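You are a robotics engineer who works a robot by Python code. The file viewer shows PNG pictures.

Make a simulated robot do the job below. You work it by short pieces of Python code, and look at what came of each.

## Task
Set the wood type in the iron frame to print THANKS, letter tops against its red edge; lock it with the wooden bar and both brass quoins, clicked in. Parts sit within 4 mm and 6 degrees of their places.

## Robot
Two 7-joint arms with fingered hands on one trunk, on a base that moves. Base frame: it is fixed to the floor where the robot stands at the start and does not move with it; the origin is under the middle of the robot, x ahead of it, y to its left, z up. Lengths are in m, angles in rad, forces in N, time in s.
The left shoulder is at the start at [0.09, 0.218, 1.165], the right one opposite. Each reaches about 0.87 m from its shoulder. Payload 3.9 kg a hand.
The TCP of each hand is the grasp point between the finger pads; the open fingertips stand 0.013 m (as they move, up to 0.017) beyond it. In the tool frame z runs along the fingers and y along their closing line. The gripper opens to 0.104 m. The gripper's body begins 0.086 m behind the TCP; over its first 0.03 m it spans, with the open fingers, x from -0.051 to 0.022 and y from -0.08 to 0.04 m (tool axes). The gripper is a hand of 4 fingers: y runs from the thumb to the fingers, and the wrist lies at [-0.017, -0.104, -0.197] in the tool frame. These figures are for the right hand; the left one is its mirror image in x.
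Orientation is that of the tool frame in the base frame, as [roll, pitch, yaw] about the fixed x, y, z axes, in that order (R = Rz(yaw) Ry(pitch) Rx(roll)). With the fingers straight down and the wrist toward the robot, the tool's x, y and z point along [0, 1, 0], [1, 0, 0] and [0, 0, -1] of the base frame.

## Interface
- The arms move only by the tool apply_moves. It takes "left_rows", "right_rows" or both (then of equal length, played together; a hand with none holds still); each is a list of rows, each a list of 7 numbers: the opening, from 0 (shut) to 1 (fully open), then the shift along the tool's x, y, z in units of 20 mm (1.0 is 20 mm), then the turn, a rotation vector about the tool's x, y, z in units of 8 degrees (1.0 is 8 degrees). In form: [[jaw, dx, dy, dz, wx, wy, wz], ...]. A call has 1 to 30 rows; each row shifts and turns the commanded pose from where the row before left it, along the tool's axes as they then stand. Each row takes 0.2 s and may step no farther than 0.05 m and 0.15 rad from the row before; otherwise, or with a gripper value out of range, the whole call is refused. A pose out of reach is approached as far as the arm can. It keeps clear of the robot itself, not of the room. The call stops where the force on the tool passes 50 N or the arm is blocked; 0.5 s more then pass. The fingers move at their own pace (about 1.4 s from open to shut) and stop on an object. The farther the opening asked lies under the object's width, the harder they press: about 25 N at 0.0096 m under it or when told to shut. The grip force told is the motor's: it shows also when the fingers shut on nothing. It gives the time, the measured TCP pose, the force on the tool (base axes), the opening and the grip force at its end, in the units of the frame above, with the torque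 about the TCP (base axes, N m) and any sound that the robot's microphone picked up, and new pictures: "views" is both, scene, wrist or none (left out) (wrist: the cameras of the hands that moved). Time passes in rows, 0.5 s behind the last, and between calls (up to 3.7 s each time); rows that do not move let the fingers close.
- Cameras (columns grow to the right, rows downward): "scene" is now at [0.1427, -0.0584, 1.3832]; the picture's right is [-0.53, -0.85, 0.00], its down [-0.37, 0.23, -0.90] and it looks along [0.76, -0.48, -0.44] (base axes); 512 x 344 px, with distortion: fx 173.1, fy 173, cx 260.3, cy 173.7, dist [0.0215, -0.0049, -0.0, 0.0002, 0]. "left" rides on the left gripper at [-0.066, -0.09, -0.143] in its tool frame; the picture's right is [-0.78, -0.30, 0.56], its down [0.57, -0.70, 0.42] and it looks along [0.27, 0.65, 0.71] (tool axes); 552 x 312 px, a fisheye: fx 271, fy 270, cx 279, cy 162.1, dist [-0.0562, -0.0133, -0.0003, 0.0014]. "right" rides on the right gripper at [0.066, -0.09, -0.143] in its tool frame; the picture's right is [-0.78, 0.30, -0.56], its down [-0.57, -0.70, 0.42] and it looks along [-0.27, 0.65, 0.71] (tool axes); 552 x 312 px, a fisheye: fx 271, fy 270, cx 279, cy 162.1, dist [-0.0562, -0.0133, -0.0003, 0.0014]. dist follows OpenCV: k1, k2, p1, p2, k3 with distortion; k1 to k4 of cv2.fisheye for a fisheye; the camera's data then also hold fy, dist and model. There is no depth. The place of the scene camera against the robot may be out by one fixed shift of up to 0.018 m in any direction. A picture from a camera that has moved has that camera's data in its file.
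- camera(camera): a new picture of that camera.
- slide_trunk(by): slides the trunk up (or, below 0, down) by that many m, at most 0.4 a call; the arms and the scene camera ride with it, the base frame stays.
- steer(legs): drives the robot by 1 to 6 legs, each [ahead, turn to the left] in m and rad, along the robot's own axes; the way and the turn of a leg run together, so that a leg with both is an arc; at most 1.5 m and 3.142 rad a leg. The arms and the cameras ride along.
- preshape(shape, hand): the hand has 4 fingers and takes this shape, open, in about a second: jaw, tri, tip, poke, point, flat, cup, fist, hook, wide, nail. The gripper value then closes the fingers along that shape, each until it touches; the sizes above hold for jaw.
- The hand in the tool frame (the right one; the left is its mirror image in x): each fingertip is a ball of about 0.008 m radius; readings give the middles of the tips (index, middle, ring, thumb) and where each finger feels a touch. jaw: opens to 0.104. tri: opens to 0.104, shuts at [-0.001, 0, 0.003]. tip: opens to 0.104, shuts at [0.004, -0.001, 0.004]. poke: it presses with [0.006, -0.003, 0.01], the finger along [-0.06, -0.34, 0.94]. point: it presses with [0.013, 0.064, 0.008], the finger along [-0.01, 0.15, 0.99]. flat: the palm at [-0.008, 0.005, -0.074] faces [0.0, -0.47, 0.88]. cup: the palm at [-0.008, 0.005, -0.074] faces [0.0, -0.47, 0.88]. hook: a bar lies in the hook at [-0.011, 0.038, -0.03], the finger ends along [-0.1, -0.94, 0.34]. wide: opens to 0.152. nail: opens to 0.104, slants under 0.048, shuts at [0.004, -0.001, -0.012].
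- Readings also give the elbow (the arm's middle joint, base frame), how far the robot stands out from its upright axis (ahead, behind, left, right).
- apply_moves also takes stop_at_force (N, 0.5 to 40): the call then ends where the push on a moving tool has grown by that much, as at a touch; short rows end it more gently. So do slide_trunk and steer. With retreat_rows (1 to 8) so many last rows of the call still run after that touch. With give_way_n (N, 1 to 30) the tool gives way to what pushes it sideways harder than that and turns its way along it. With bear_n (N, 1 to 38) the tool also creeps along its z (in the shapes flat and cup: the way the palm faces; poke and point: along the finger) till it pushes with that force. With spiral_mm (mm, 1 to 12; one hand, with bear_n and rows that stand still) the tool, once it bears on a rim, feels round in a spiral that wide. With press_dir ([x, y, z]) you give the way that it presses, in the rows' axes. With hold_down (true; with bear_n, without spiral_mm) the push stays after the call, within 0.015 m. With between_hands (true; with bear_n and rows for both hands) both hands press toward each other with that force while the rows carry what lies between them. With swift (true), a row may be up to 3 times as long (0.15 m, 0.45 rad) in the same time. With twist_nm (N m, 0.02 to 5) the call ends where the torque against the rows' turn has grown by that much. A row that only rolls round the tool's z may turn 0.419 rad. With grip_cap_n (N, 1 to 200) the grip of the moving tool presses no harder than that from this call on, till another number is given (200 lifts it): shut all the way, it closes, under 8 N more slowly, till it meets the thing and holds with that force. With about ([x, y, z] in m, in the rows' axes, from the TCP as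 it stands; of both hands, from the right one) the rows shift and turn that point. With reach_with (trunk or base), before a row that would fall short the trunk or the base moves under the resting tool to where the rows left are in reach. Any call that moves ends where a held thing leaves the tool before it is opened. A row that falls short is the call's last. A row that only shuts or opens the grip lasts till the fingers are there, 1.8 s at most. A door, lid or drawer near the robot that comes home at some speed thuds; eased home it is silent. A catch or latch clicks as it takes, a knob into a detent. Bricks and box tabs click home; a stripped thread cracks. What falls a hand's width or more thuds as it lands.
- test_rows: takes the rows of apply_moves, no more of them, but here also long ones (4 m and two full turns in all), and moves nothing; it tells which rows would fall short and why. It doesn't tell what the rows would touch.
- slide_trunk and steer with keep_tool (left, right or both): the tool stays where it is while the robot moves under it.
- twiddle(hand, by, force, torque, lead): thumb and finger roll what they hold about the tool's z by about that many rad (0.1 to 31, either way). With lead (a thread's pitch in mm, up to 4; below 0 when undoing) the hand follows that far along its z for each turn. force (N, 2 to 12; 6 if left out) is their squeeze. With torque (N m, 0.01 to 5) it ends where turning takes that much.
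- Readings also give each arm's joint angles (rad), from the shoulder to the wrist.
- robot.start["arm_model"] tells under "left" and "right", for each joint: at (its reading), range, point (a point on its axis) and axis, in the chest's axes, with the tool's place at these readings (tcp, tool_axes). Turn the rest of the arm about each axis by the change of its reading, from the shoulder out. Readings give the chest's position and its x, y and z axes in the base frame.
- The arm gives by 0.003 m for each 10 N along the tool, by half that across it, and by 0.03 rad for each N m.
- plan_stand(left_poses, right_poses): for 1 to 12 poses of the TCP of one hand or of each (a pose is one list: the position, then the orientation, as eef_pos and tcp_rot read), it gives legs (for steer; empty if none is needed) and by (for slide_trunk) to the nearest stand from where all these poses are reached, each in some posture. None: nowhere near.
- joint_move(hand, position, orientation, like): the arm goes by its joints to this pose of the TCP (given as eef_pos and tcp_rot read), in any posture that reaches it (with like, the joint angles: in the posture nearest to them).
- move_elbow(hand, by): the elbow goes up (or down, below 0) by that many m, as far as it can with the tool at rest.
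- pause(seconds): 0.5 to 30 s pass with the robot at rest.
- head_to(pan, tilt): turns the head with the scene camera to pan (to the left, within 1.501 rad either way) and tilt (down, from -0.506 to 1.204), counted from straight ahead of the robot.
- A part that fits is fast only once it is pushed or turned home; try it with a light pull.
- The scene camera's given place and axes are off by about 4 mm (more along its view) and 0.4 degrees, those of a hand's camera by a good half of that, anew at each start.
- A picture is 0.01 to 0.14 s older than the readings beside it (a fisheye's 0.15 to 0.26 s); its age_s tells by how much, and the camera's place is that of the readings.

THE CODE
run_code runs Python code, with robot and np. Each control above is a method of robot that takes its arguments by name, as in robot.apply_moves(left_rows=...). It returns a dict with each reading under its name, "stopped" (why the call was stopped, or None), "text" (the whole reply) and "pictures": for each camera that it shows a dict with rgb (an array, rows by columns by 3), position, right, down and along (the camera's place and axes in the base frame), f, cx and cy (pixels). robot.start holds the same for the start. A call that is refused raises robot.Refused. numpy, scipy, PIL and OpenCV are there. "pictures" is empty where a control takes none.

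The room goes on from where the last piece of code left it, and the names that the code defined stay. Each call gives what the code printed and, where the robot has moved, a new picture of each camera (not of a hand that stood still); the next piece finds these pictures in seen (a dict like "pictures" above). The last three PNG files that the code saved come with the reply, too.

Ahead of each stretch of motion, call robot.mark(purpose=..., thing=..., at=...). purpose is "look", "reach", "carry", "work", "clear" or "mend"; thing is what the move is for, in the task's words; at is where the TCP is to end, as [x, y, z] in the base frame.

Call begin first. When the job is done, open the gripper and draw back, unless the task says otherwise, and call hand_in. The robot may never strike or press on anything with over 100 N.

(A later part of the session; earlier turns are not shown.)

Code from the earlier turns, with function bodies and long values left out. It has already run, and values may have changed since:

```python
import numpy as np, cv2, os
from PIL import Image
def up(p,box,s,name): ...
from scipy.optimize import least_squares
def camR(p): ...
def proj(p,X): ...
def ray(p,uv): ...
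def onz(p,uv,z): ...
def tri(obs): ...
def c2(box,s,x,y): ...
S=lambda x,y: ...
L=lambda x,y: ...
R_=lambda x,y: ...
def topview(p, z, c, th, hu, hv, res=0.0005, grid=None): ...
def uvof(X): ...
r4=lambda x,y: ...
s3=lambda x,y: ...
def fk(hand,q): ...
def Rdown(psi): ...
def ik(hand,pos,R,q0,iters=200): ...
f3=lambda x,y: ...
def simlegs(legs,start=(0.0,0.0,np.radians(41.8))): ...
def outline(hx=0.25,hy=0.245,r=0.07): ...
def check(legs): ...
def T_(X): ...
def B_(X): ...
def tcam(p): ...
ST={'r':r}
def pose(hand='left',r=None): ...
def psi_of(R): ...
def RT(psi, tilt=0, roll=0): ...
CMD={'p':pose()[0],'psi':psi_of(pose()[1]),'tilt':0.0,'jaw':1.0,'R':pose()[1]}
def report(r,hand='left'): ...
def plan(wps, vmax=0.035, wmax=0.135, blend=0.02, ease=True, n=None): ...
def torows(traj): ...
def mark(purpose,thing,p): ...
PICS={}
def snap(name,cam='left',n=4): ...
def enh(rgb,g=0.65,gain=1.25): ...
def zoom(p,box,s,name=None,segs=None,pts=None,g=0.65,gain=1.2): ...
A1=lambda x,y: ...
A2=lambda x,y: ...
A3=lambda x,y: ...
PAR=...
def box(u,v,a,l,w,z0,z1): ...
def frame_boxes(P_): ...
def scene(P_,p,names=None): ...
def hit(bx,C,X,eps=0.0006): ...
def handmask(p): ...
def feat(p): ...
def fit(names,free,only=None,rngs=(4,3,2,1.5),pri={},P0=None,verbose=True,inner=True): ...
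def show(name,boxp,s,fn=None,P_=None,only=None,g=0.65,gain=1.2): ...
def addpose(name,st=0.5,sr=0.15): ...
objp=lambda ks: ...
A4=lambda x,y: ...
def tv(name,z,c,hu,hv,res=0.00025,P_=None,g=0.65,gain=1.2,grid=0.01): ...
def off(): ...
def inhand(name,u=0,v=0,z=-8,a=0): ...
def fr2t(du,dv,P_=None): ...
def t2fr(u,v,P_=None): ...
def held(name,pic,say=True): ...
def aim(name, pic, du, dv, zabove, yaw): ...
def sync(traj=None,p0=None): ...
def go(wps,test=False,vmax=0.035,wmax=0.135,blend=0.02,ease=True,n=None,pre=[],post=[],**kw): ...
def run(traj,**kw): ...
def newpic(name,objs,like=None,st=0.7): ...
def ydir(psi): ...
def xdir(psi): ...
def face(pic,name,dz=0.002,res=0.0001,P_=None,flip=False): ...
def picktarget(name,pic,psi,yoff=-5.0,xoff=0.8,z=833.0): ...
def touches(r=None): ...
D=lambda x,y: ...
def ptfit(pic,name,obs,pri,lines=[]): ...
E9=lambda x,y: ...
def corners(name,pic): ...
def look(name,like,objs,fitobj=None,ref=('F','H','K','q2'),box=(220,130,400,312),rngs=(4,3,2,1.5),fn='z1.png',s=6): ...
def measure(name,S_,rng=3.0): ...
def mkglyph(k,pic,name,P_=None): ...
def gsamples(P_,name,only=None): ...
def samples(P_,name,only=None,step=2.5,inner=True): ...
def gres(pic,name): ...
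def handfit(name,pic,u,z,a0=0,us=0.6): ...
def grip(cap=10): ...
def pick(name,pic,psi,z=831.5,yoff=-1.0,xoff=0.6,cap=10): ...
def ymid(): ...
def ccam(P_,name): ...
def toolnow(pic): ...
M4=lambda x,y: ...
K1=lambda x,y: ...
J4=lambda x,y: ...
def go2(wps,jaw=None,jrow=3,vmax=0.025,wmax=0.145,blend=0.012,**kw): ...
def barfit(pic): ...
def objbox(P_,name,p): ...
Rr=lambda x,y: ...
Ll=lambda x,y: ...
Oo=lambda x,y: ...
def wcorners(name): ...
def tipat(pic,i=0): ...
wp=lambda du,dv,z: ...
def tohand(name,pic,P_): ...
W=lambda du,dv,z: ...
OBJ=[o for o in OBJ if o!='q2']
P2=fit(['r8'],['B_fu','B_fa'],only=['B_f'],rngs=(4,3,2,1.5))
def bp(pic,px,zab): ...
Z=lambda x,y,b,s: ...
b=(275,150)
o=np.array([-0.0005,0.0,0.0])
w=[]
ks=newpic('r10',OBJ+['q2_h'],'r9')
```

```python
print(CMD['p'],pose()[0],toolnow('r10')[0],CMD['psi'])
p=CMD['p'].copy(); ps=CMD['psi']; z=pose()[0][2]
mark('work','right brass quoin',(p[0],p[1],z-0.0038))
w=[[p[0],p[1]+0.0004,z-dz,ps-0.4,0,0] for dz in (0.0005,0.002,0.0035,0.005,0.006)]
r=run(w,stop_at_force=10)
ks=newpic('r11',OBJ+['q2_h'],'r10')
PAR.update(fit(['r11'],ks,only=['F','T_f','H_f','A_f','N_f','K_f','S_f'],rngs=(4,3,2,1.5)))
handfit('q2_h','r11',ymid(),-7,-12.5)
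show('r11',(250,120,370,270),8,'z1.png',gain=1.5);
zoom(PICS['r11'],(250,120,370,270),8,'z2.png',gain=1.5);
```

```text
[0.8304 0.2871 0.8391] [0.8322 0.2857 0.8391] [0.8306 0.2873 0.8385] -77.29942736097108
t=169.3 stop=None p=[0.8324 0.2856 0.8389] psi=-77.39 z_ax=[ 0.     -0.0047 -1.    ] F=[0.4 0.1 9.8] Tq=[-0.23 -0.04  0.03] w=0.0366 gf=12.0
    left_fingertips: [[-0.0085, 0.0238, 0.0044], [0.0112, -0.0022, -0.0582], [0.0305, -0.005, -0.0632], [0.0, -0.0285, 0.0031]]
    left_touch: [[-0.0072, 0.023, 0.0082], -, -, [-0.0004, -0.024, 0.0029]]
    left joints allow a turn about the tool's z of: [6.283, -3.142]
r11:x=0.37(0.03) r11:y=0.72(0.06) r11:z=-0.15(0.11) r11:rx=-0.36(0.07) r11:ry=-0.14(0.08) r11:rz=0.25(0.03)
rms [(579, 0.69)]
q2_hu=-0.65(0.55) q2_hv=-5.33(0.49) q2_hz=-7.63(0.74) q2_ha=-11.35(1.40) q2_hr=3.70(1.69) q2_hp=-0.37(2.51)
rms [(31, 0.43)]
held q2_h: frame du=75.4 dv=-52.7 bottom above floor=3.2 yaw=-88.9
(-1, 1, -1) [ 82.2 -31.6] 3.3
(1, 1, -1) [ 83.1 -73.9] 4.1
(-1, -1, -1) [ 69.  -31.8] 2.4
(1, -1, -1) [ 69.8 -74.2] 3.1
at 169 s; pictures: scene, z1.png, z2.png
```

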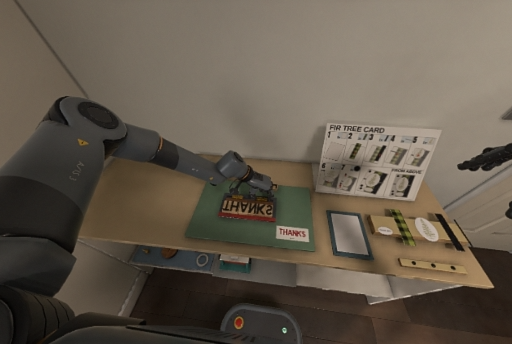

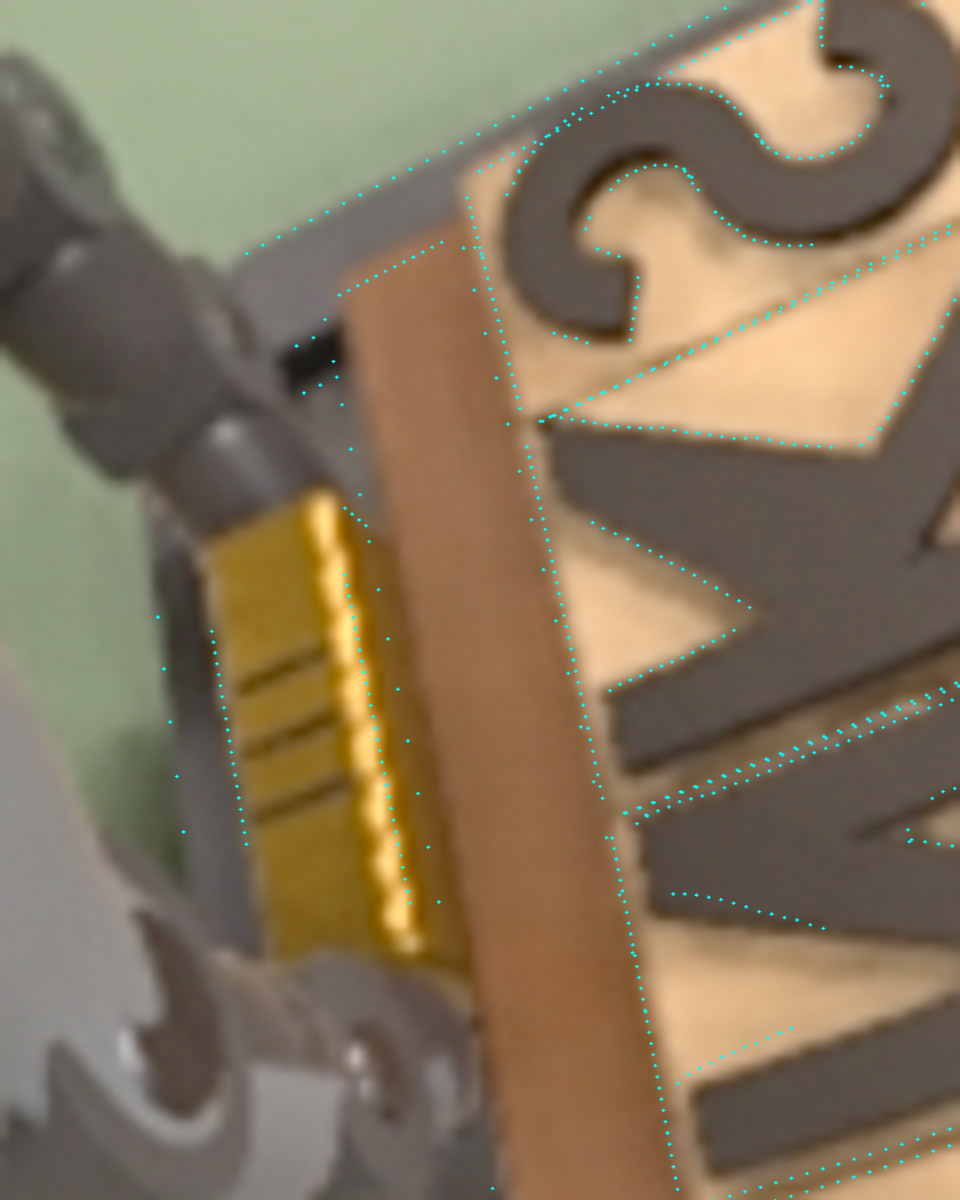

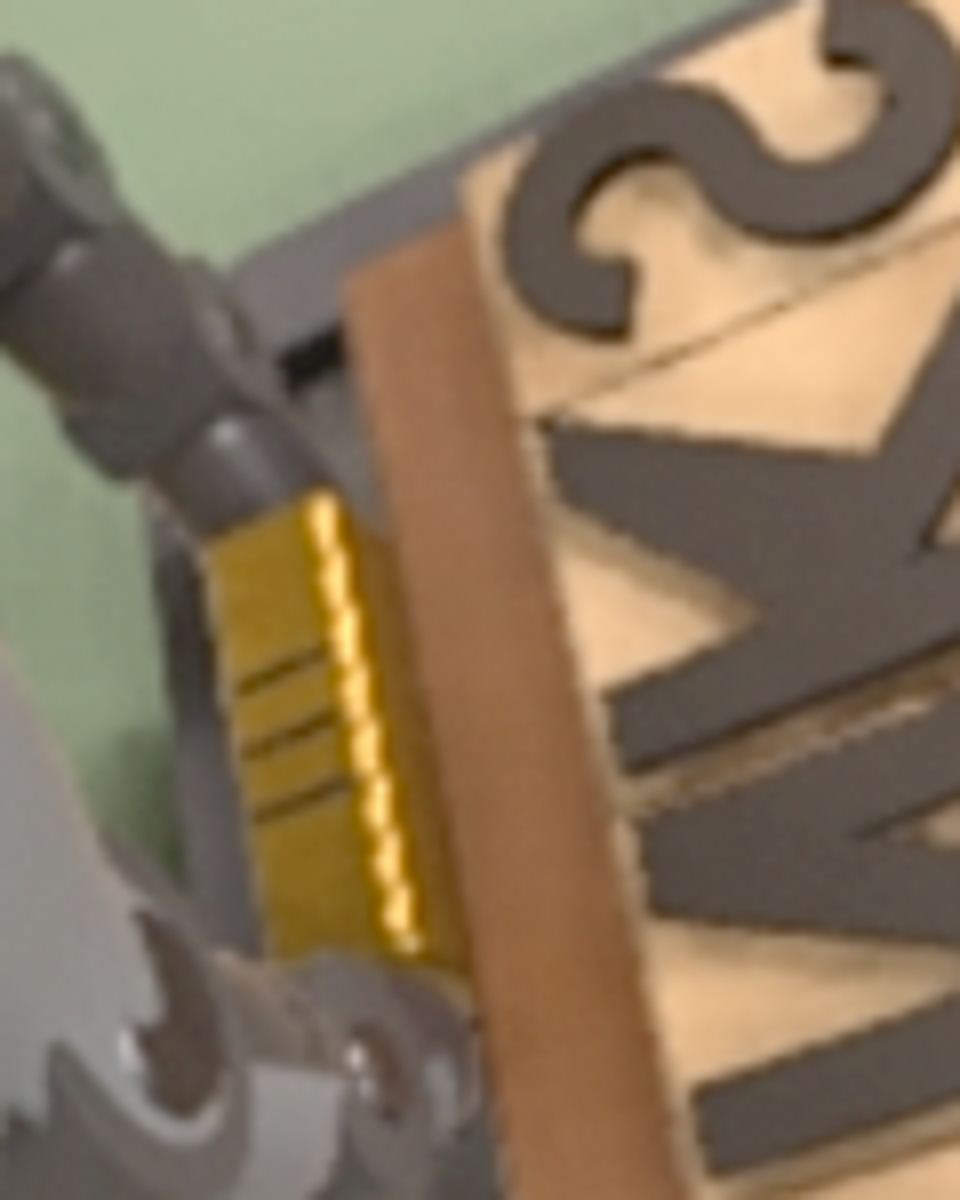

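```python
p=CMD['p'].copy(); ps=CMD['psi']; print(p,ps)
u,v=p[0]-0.0014,p[1]+0.0009
w=[[p[0],p[1],0.8390,ps,0,0],[u,v,0.8392,ps-2,0,0]]
r=run(w)
w=[[u,v,z,ps-2,0,0] for z in (0.8378,0.8364,0.835,0.8338,0.8328)]
r=run(w,stop_at_force=6)
ks=newpic('r12',OBJ+['q2_h'],'r11')
PAR.update(fit(['r12'],ks,only=['F','T_f','H_f','A_f','N_f','K_f','S_f'],rngs=(4,3,2,1.5)))
handfit('q2_h','r12',-1.9,-7,-12.0)
show('r12',(250,120,370,270),8,'z1.png',gain=1.5);
zoom(PICS['r12'],(250,120,370,270),8,'z2.png',gain=1.5);
```

```text
[0.8304 0.2875 0.8331] -77.69942736097109
t=170.1 stop=None p=[0.8312 0.288  0.8378] psi=-79.05 z_ax=[ 0.0023 -0.0012 -1.    ] F=[ 1.3 -0.4 -0.6] Tq=[ 0.01 -0.01  0.04] w=0.0365 gf=12.1
    left_fingertips: [[-0.0092, 0.0248, 0.0046], [0.0112, -0.0022, -0.0582], [0.0305, -0.005, -0.0632], [0.0, -0.0285, 0.0031]]
    left_touch: [[-0.0079, 0.0205, 0.0046], -, -, [-0.0005, -0.0233, 0.0028]]
    left joints allow a turn about the tool's z of: [6.283, -3.142]
t=171.3 stop=None p=[0.83   0.2883 0.8362] psi=-79.05 z_ax=[ 0.0026 -0.0031 -1.    ] F=[ 1.7 -2.1  3.6] Tq=[-0.01  0.    0.02] w=0.0363 gf=11.7
    left_fingertips: [[-0.0092, 0.0248, 0.0046], [0.0112, -0.0022, -0.0582], [0.0305, -0.005, -0.0632], [0.0, -0.0285, 0.0031]]
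    left_touch: [[-0.008, 0.0195, 0.0036], -, -, [-0.0013, -0.0231, 0.0028]]
    left joints allow a turn about the tool's z of: [6.283, -3.142]
r12:x=0.15(0.03) r12:y=0.24(0.06) r12:z=-0.29(0.10) r12:rx=-0.29(0.07) r12:ry=-0.15(0.08) r12:rz=0.08(0.03)
rms [(572, 0.71)]
q2_hu=-1.96(0.60) q2_hv=-4.88(0.67) q2_hz=-7.37(0.95) q2_ha=-11.56(1.51) q2_hr=2.98(1.71) q2_hp=-0.40(2.60)
rms [(29, 0.39)]
held q2_h: frame du=75.0 dv=-50.7 bottom above floor=0.5 yaw=-90.7
(-1, 1, -1) [ 82.3 -29.8] 0.6
(1, 1, -1) [ 81.8 -72.1] 1.2
(-1, -1, -1) [ 69.1 -29.6] -0.2
(1, -1, -1) [ 68.6 -72. ] 0.4
at 171 s; pictures: scene, z1.png, z2.png
```

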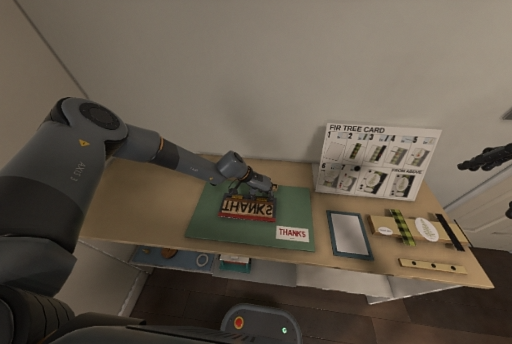

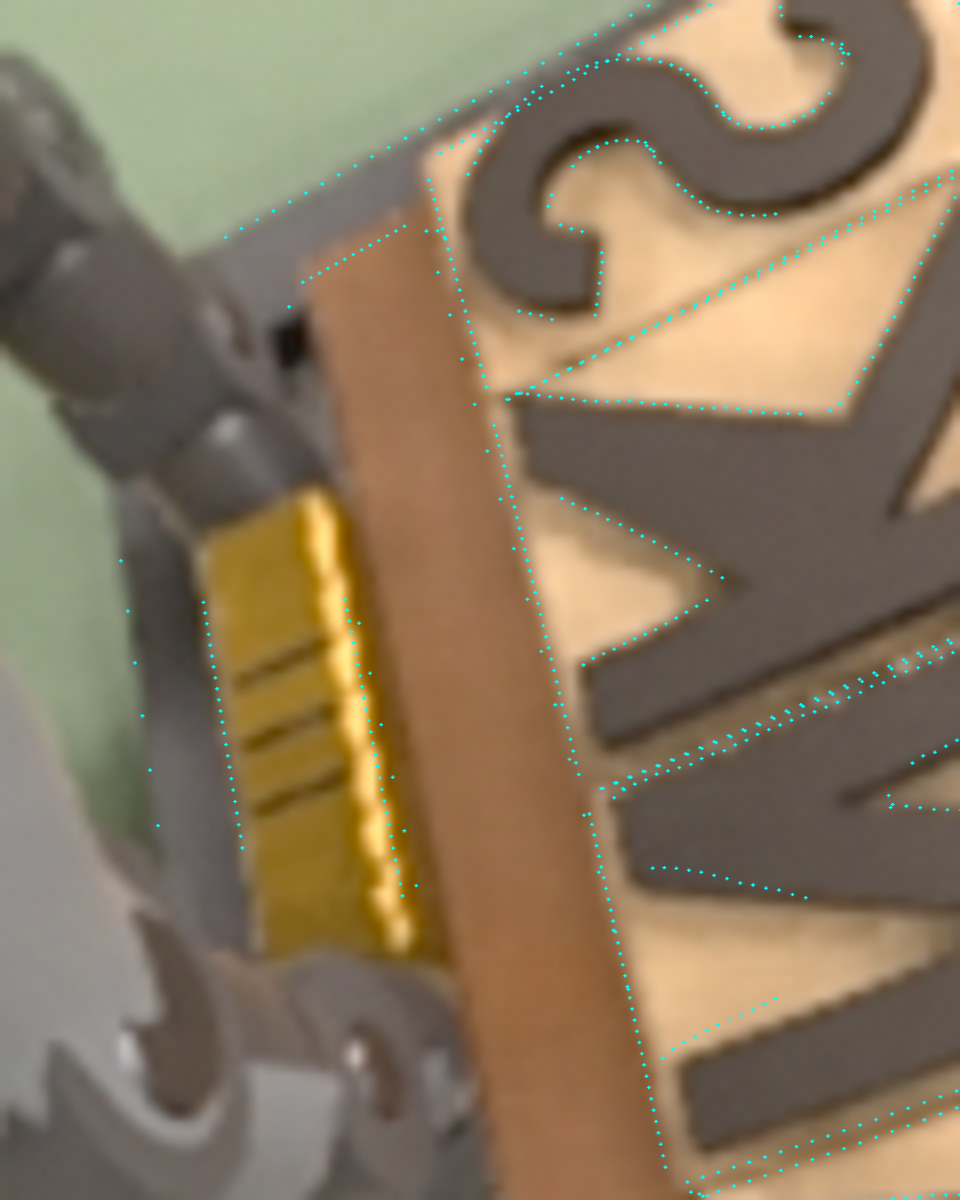

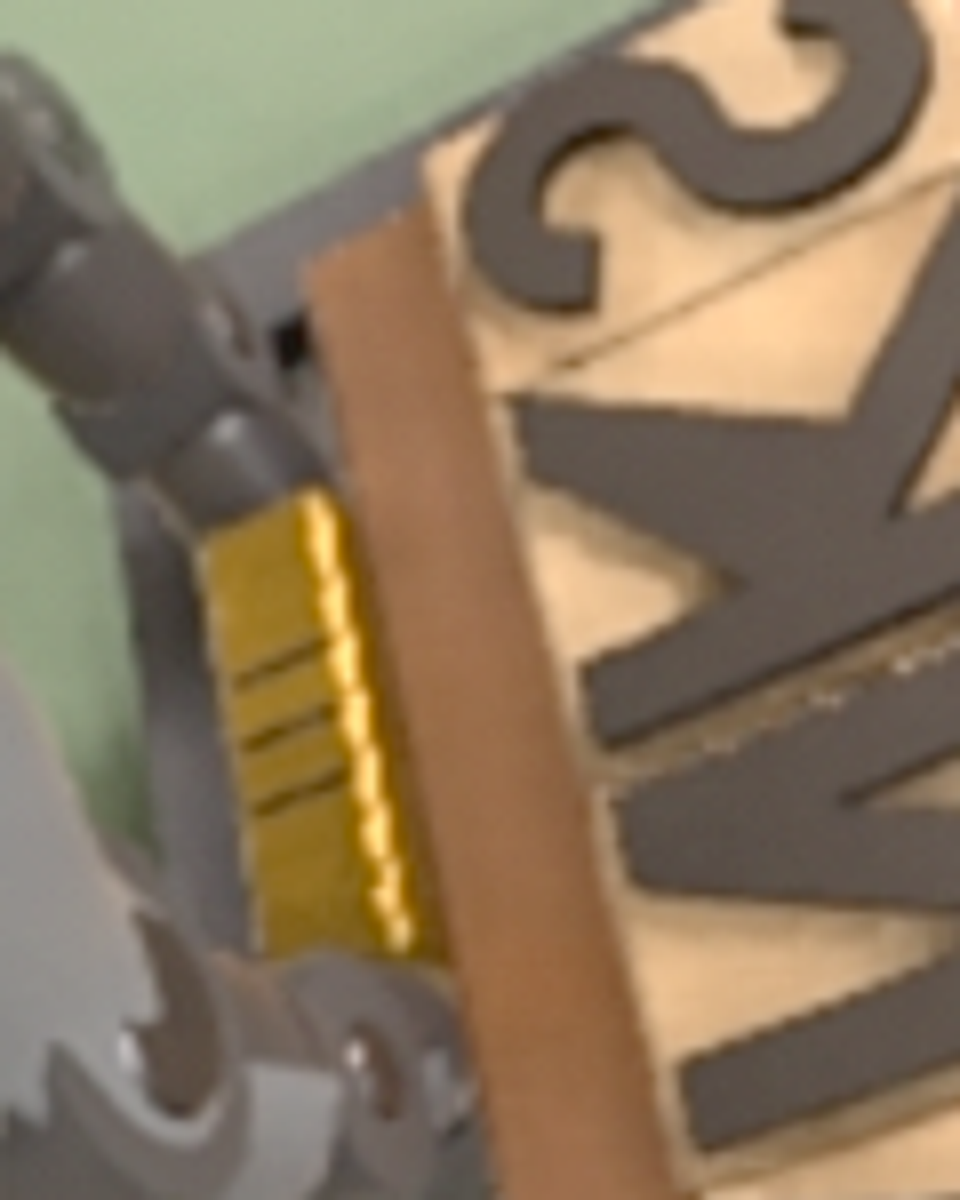

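```python
p=CMD['p'].copy(); ps=CMD['psi']
w=[[p[0]+0.0002,p[1]-0.0004,p[2]-dz,ps,0,0] for dz in (0.0012,0.0024,0.0036)]
r=run(w,stop_at_force=7)
print(CMD['p'])
```

```text
t=172.2 stop=None p=[0.8311 0.288  0.8354] psi=-79.00 z_ax=[ 0.0028 -0.0041 -1.    ] F=[ 2.8 -1.6  9.1] Tq=[-0.03  0.05  0.03] w=0.0365 gf=11.7
    left_fingertips: [[-0.0092, 0.0246, 0.004], [0.0112, -0.0022, -0.0582], [0.0305, -0.005, -0.0632], [0.0009, -0.0295, 0.0029]]
    left_touch: [[-0.0069, 0.0214, 0.0058], -, -, [0.0, -0.0239, 0.0045]]
    left joints allow a turn about the tool's z of: [6.283, -3.142]
    heard: snap
[0.8292 0.288  0.8292]
at 172 s; pictures: scene
```

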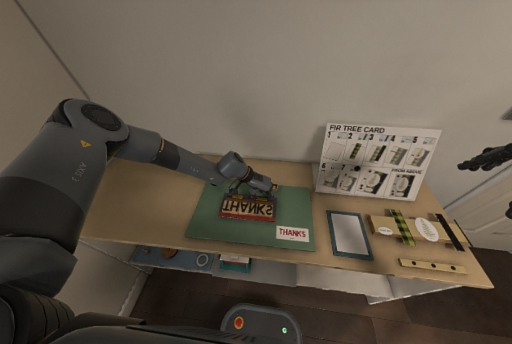

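```python
p=CMD['p'].copy(); ps=CMD['psi']
w=[[p[0]+0.0005,p[1]-0.0002,0.8325,ps,0,0],[p[0]+0.001,p[1]-0.0005,0.8352,ps,0,0],[p[0]+0.001,p[1]-0.0005,0.8368,ps,0,0]]
mark('work','right brass quoin',w[-1])
r=run(w)
ks=newpic('r13',OBJ+['q2_h'],'r12')
PAR.update(fit(['r13'],ks,only=['F','T_f','H_f','A_f','N_f','K_f','S_f'],rngs=(4,3,2,1.5)))
handfit('q2_h','r13',-1.9,-7,-12.0)
zoom(PICS['r13'],(250,120,370,270),8,'z2.png',gain=1.5);
```

```text
t=173.1 stop=None p=[0.8309 0.2863 0.8357] psi=-79.00 z_ax=[-0.0026 -0.0021 -1.    ] F=[ 0.1 -2.6 -2.2] Tq=[-0.06 -0.    0.02] w=0.0361 gf=12.0
    left_fingertips: [[-0.0085, 0.0259, 0.0056], [0.0112, -0.0022, -0.0582], [0.0305, -0.005, -0.0632], [-0.0003, -0.029, 0.0035]]
    left_touch: [[-0.0082, 0.0214, 0.005], -, -, [0.0002, -0.0246, 0.0031]]
    left joints allow a turn about the tool's z of: [6.283, -3.142]
r13:x=0.58(0.03) r13:y=-0.92(0.06) r13:z=-1.72(0.10) r13:rx=-0.35(0.07) r13:ry=-0.32(0.08) r13:rz=0.19(0.03)
rms [(566, 0.72)]
q2_hu=-1.96(0.60) q2_hv=-4.88(0.68) q2_hz=-7.38(0.95) q2_ha=-11.47(1.52) q2_hr=2.80(1.74) q2_hp=-0.64(2.60)
rms [(29, 0.32)]
held q2_h: frame du=75.7 dv=-51.1 bottom above floor=0.0 yaw=-90.7
(-1, 1, -1) [ 83.  -30.2] -0.0
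(1, 1, -1) [ 82.5 -72.5] 0.8
(-1, -1, -1) [ 69.7 -30. ] -0.7
(1, -1, -1) [ 69.2 -72.4] 0.1
at 173 s; pictures: scene, z2.png
```

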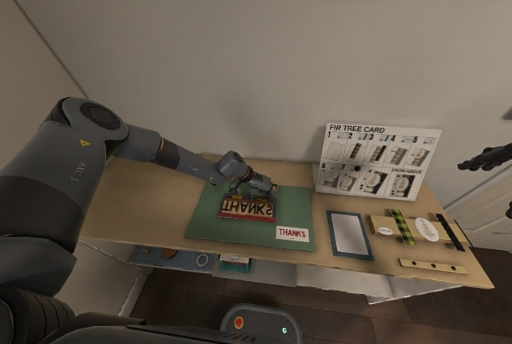

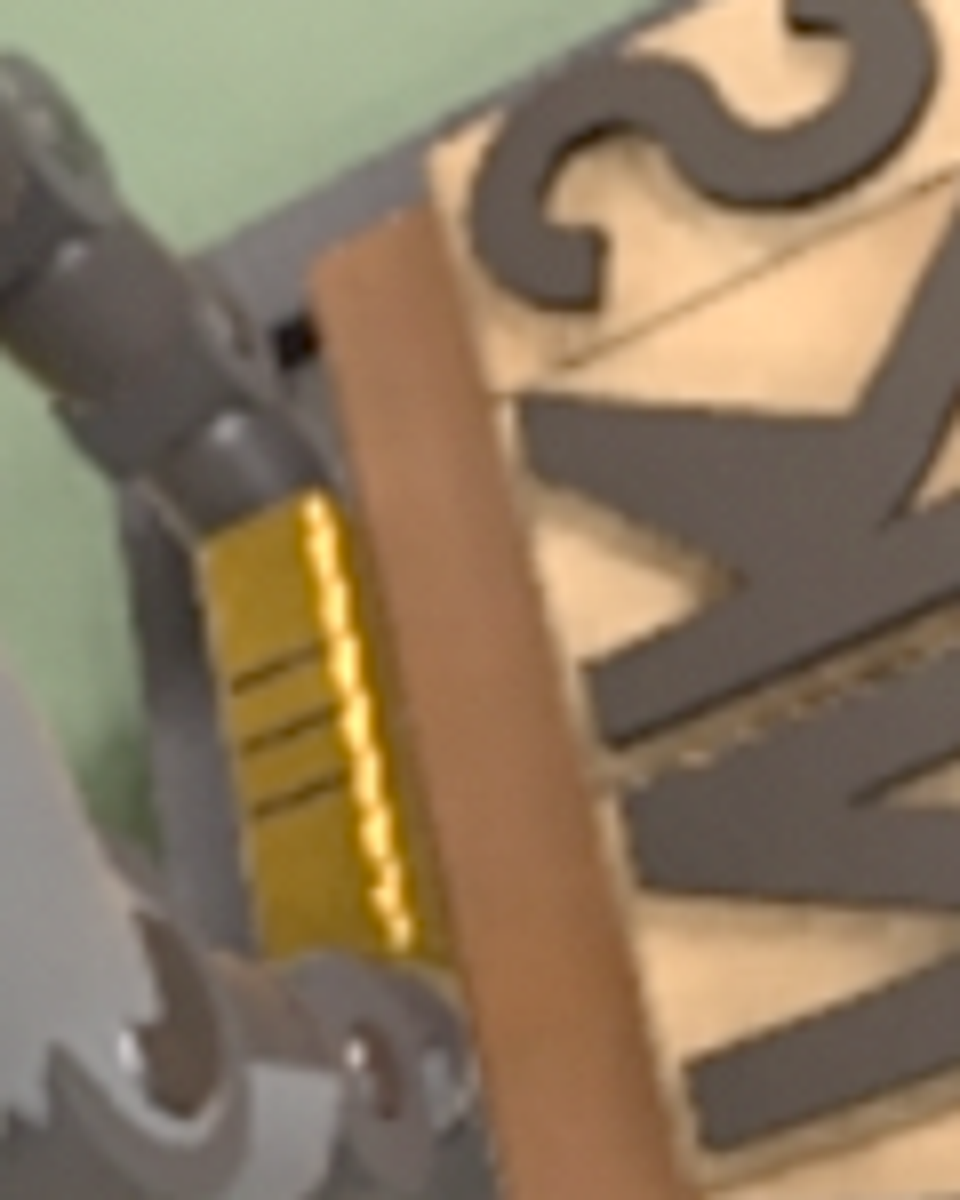

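```python
PAR.update({'q2_fu':fr2t(75,-51)[0],'q2_fv':fr2t(75,-51)[1],'q2_fa':-90+PAR['fa'],'q2_fz':0.})
p=CMD['p'].copy(); ps=CMD['psi']
end=(0.835,0.48,0.94)
wps=[(p[0]+0.0012,p[1],0.862,ps),(p[0]+0.003,p[1]+0.04,0.905,ps),(*end,-82)]
t=go([w+(0.5,) for w in wps],test=True,vmax=0.025,blend=0.015)
if 'every row is in reach' in t['text']:
    mark('clear','right brass quoin',end)
    r=run([[p[0]+0.0004,p[1],p[2],ps,0.5,0]])
    r=go2(wps,jaw=1.0,jrow=5,vmax=0.025,blend=0.015)
    OBJ=OBJ+['q2_f']
    ks=newpic('r14',OBJ,'r1')
    Image.fromarray(enh(PICS['r14']['rgb'],0.65,1.5)).resize((1104,624),Image.BICUBIC).save('z1.png')
```

```text
12 rows; every row is in reach
left fingertips at the last pose, as now bent (base frame): [[0.919, -0.217, 0.935], [0.951, -0.205, 0.998], [0.968, -0.213, 1.004], [0.957, -0.177, 0.937]]
t=174.6 stop=None p=[0.8307 0.2883 0.8375] psi=-79.11 z_ax=[-0.0009 -0.0008 -1.    ] F=[-0.8  0.2  0.3] Tq=[-0.01  0.03 -0.11] w=0.054 gf=0.0
    left_fingertips: [[-0.0098, 0.0361, 0.0043], [0.0105, -0.0042, -0.0467], [0.0299, -0.0073, -0.0547], [0.0006, -0.035, 0.0028]]
    left_touch: [[-0.0062, 0.0383, 0.0107], -, -, [-0.0072, -0.0375, 0.0022]]
    left joints allow a turn about the tool's z of: [6.283, -3.142]
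t=177.3 stop=None p=[0.8329 0.4802 0.9392] psi=-81.40 z_ax=[ 0.0002 -0.0016 -1.    ] F=[ 0.  -0.6 -1. ] Tq=[0.02 0.01 0.03] w=0.0935 gf=0.1
    left_fingertips: [[-0.0127, 0.0547, 0.004], [0.011, -0.0033, -0.0466], [0.0299, -0.0073, -0.0547], [-0.0001, -0.0598, 0.0009]]
    left joints allow a turn about the tool's z of: [5.061, -0.873]
at 178 s; pictures: scene, left, z1.png
```

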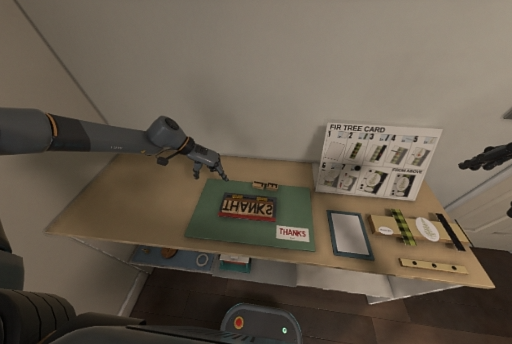

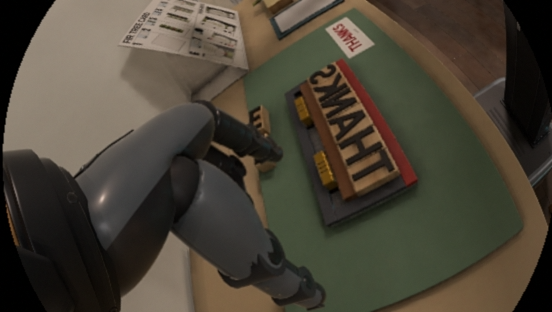

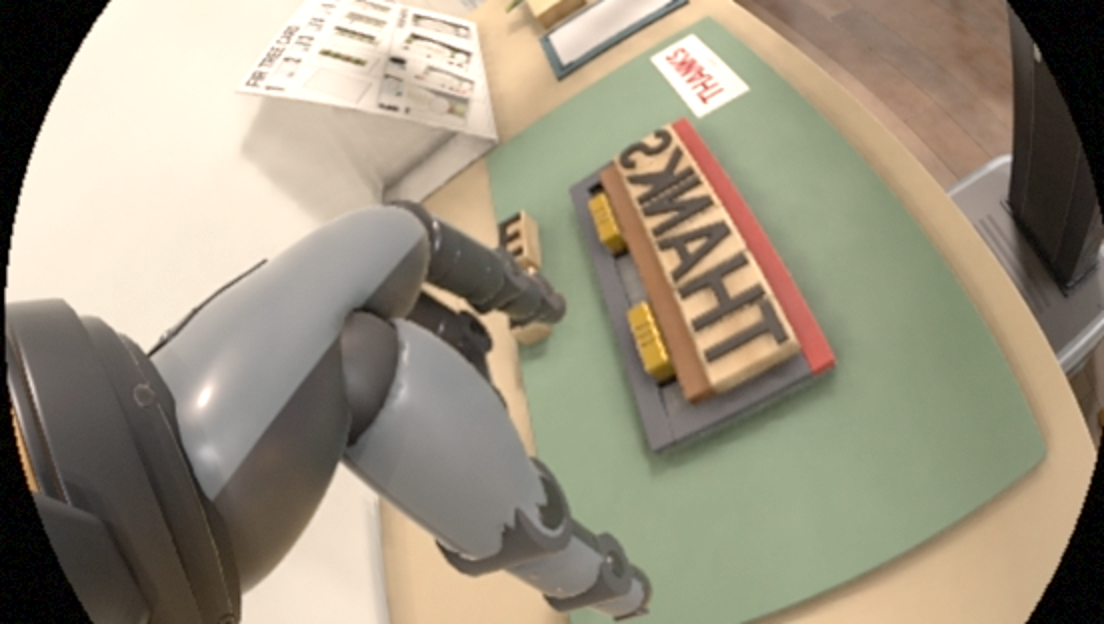

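```python
LL=['T_f','H_f','A_f','N_f','K_f','S_f']
PAR.update(fit(['r14'],ks,only=['F']+LL,rngs=(4,3,2,1.5)))
PAR['B_fu'],PAR['B_fv']=fr2t(58.8,-0.5); PAR['B_fa']=90+PAR['fa']
P3=fit(['r14'],objp(LL+['B_f','q1_f','q2_f']),only=LL+['B_f','q1_f','q2_f'],rngs=(3,2,1.5))
for o in LL+['B_f','q1_f','q2_f']: print(o,t2fr(P3[o+'u'],P3[o+'v']).round(1),round(P3[o+'a']-PAR['fa'],1))
show('r14',(270,45,430,235),6,'z1.png',P_=P3,gain=1.5)
zoom(PICS['r14'],(270,45,430,235),6,'z2.png',gain=1.5)
im=tv('r14',0.842,(0.79,0.339),0.075,0.135,res=0.0003,grid=0,gain=1.5)
Image.fromarray(np.vstack([im,im[::-1]])).save('z3.png')
```

```text
r14:x=1.28(0.22) r14:y=0.63(0.14) r14:z=-0.60(0.40) r14:rx=0.00(0.07) r14:ry=-0.02(0.10) r14:rz=-0.02(0.04)
rms [(774, 0.6)]
T_fu=774.64(0.11) T_fv=423.75(0.07) T_fa=180.61(0.35) H_fu=775.06(0.10) H_fv=392.21(0.09) H_fa=0.58(0.31) A_fu=775.65(0.13) A_fv=354.26(0.10) A_fa=180.25(0.38) N_fu=774.73(0.14) N_fv=320.03(0.11) N_fa=0.64(0.37) K_fu=775.74(0.21) K_fv=285.00(0.13) K_fa=-0.19(0.46) S_fu=775.73(0.13) S_fv=252.68(0.17) S_fa=1.92(0.77) B_fu=808.12(0.27) B_fv=339.89(0.30) B_fa=90.00(0.21) q1_fu=825.29(0.13) q1_fv=390.82(0.24) q1_fa=-88.88(0.56) q2_fu=825.44(0.16) q2_fv=285.41(0.38) q2_fa=-89.60(0.75)
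rms [(818, 0.54)]
T_f [25.3 84.4] 180.3
H_f [25.6 52.8] 0.3
A_f [26.  14.9] 179.9
N_f [ 24.8 -19.3] 0.3
K_f [ 25.7 -54.4] -0.5
S_f [ 25.5 -86.7] 1.6
B_f [58.3  0.3] 89.7
q1_f [75.8 51.2] -89.2
q2_f [ 75.4 -54.2] -89.9
at 178 s; pictures: z1.png, z2.png, z3.png
```

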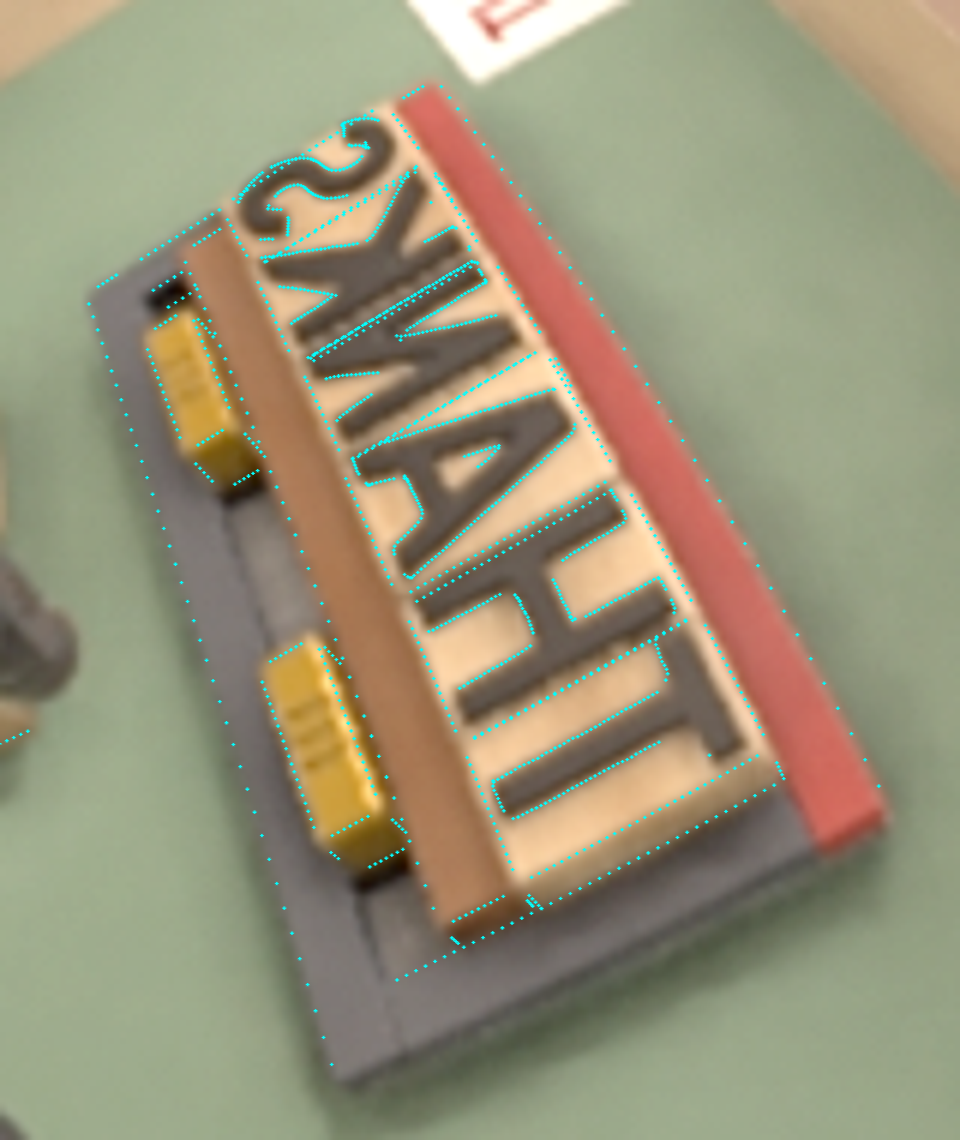

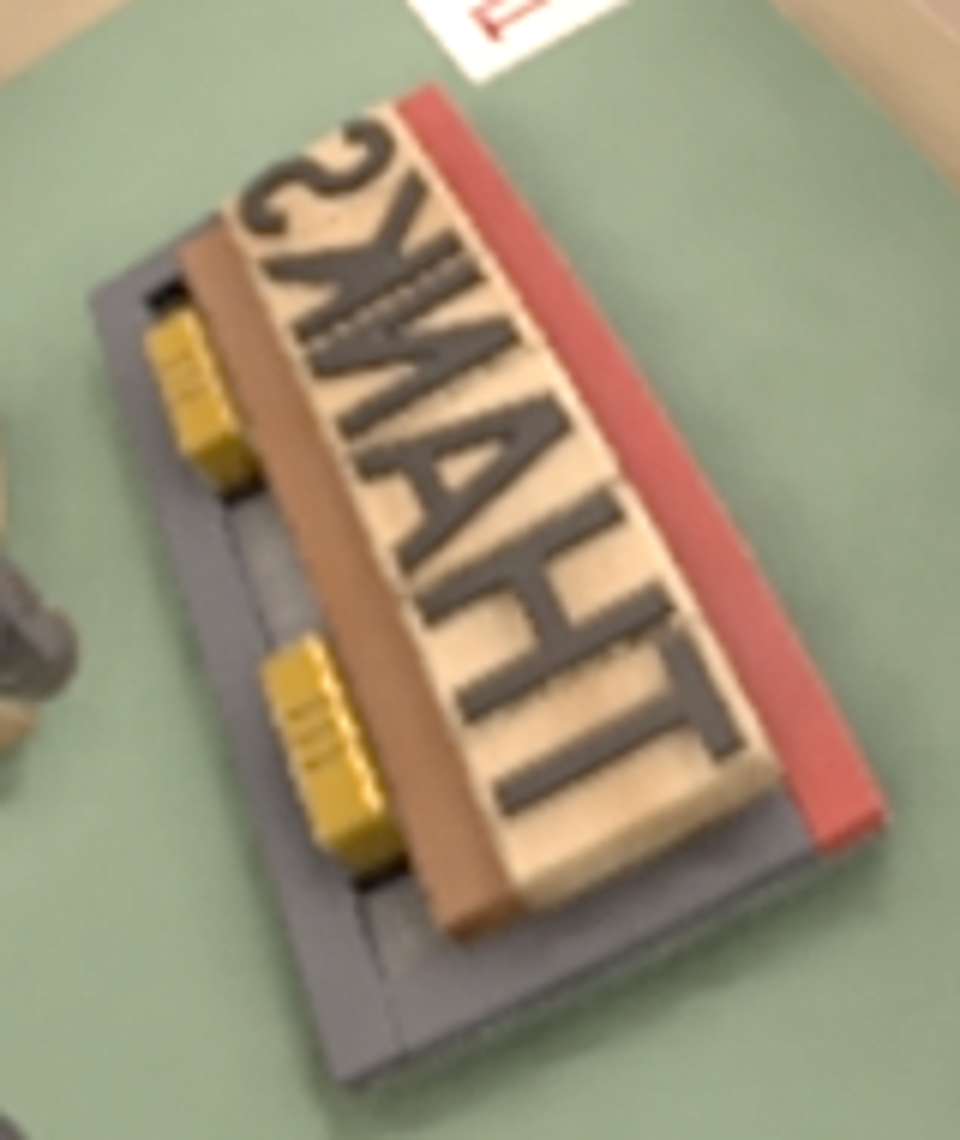

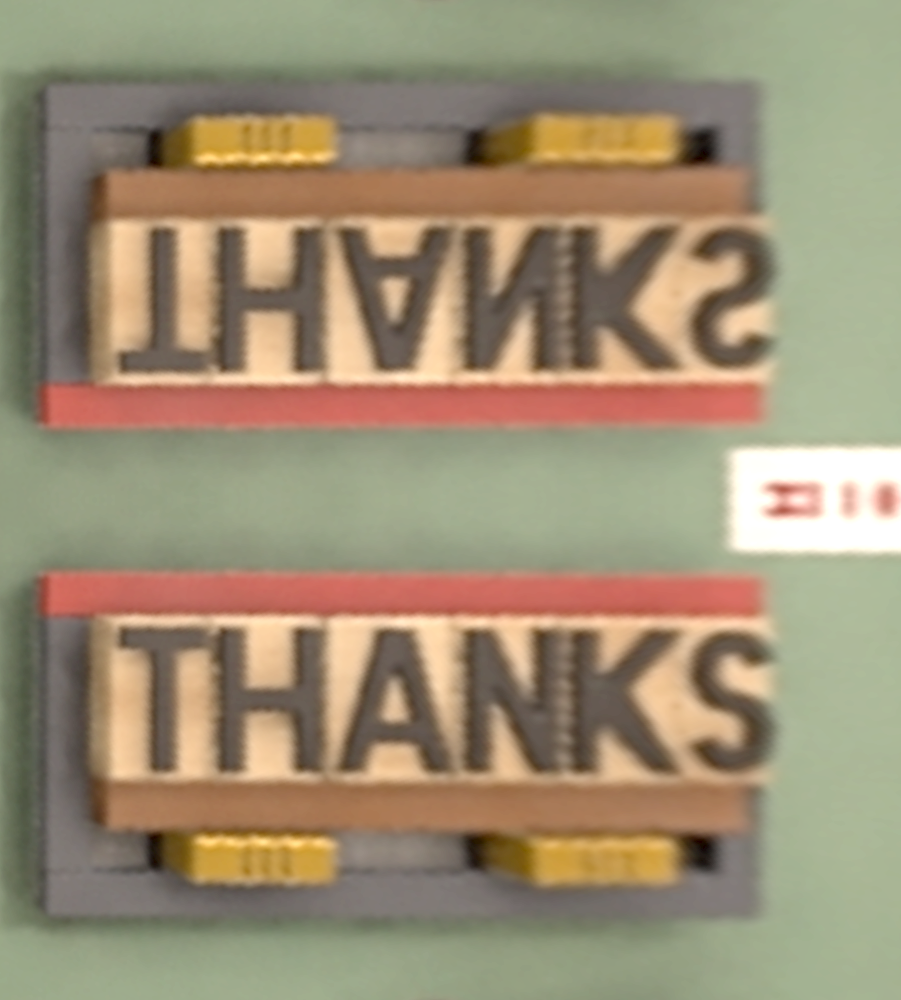

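```python
p=snap('r15',n=16); p['objs']=list(OBJ); k15=addpose('r15')
for k in ('x','y','z','rx','ry','rz'): PAR['r15:'+k]=PAR['r14:'+k]
PAR.update(fit(['r15'],k15,only=['F']+LL,rngs=(3,2,1.5)))
Q=dict(PAR); Q['q2_fu'],Q['q2_fv']=fr2t(75.3,-51.1); Q['q1_fu'],Q['q1_fv']=fr2t(75.3,51.5)
q=ccam(Q,'r15'); q['rgb']=PICS['r15']['rgb']
def boxsegs(du,dv,l,w,z0,z1):
    c=[(du-w/2,dv-l/2),(du+w/2,dv-l/2),(du+w/2,dv+l/2),(du-w/2,dv+l/2)]
    s=[(W(*c[i],z1),W(*c[(i+1)%4],z1)) for i in range(4)]
    return s+[(W(*c[3],z0),W(*c[2],z0)),(W(*c[3],z0),W(*c[3],z1)),(W(*c[2],z0),W(*c[2],z1))]
sg=boxsegs(75.3,-51.1,42.3,13.3,0,17)+boxsegs(75.3,51.5,42.3,13.3,0,17)+boxsegs(76,-26.8,3,12,0,3)+boxsegs(76,76,3,12,0,3)
a=zoom(q,(288,86,322,136),14,segs=sg,gain=1.5); b=zoom(q,(288,86,322,136),14,gain=1.5)
c=zoom(q,(308,146,342,196),14,segs=sg,gain=1.5); d=zoom(q,(308,146,342,196),14,gain=1.5)
Image.fromarray(np.vstack([np.hstack([a,b]),np.hstack([c,d])])).save('z1.png')
for o in ('q1_f','q2_f'):
    P4=fit(['r15'],[o+'u',o+'v',o+'z'],only=[o],rngs=(3,2,1.5),P0=Q); print(o,t2fr(P4[o+'u'],P4[o+'v']).round(1),round(P4[o+'z'],1))
ps_=[robot.camera(camera='scene')['pictures']['scene'] for i in range(16)]
sc=dict(ps_[-1]); sc['rgb']=np.clip(np.mean([x['rgb'].astype(float) for x in ps_],0)+.5,0,255).astype(np.uint8)
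zoom(sc,(205,172,300,228),12,'z2.png',gain=1.4);
```

```text
r15:x=1.20(0.21) r15:y=0.50(0.13) r15:z=-0.47(0.35) r15:rx=0.11(0.06) r15:ry=-0.07(0.10) r15:rz=0.01(0.04)
rms [(796, 0.59)]
q1_fu=823.01(0.48) q1_fv=394.75(1.04) q1_fz=6.02(1.58)
rms [(40, 0.44)]
q1_f [73.5 55.1] 6.0
q2_fu=824.42(0.87) q2_fv=289.17(3.18) q2_fz=3.32(2.85)
rms [(30, 0.57)]
q2_f [ 74.4 -50.5] 3.3
at 184 s; pictures: z1.png, z2.png
```

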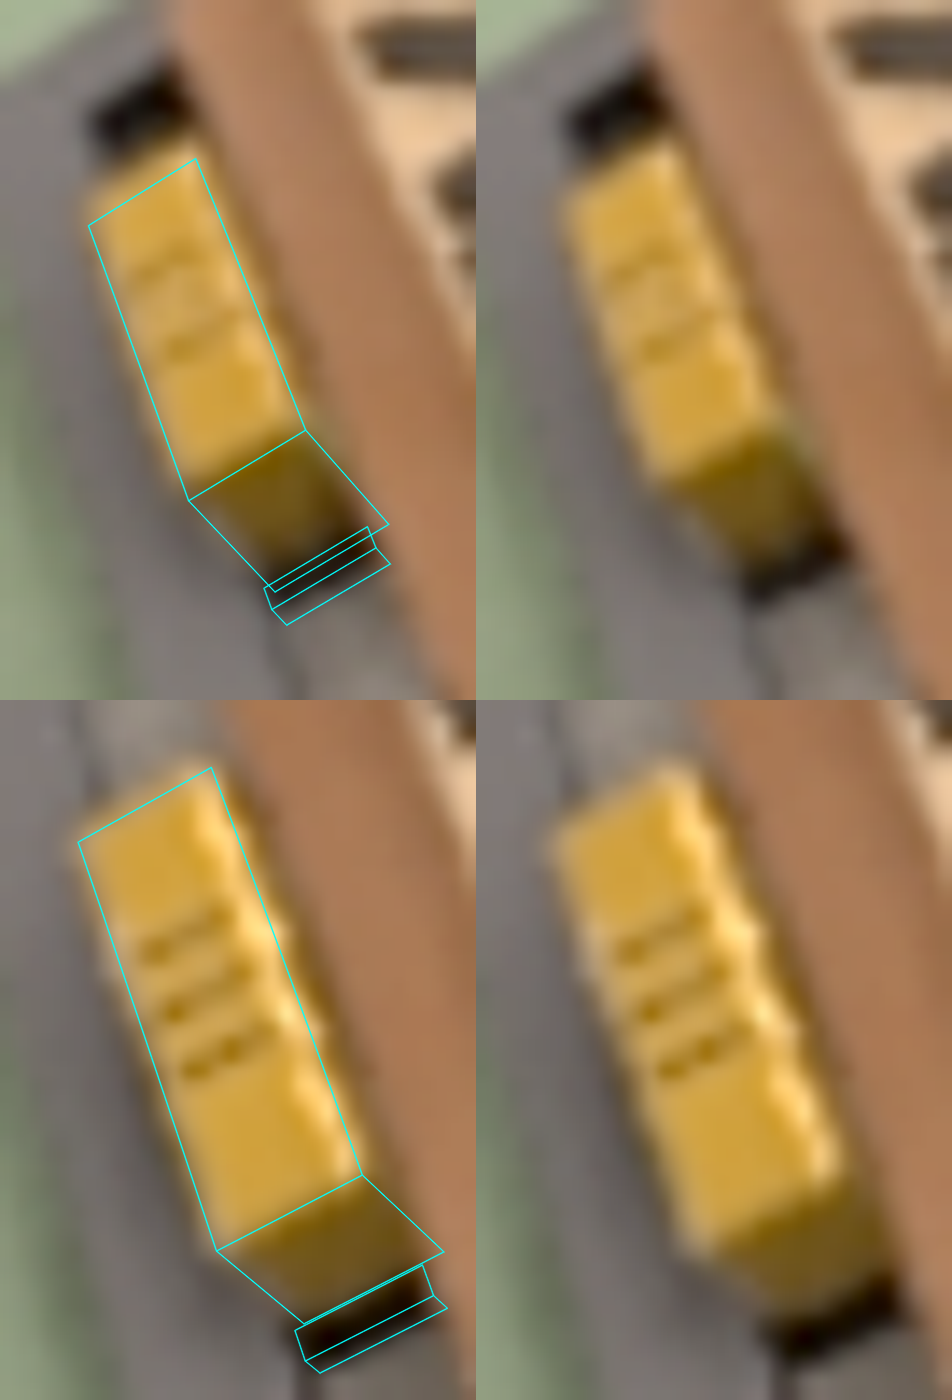

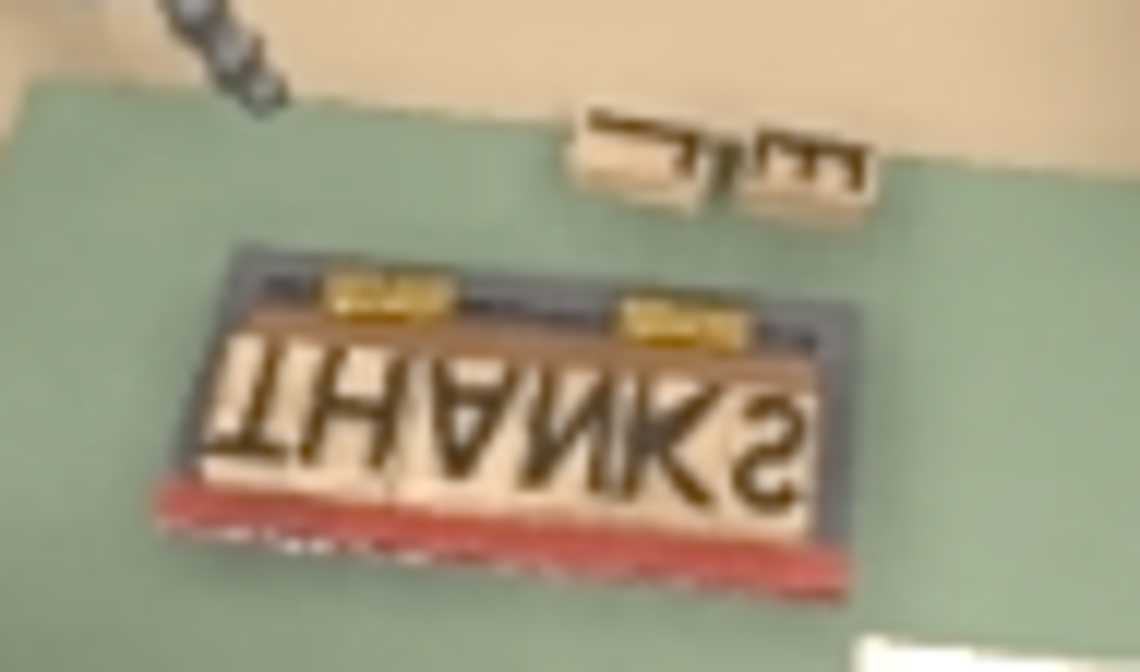

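Request:
hand_in()

```text
Handed in.
```

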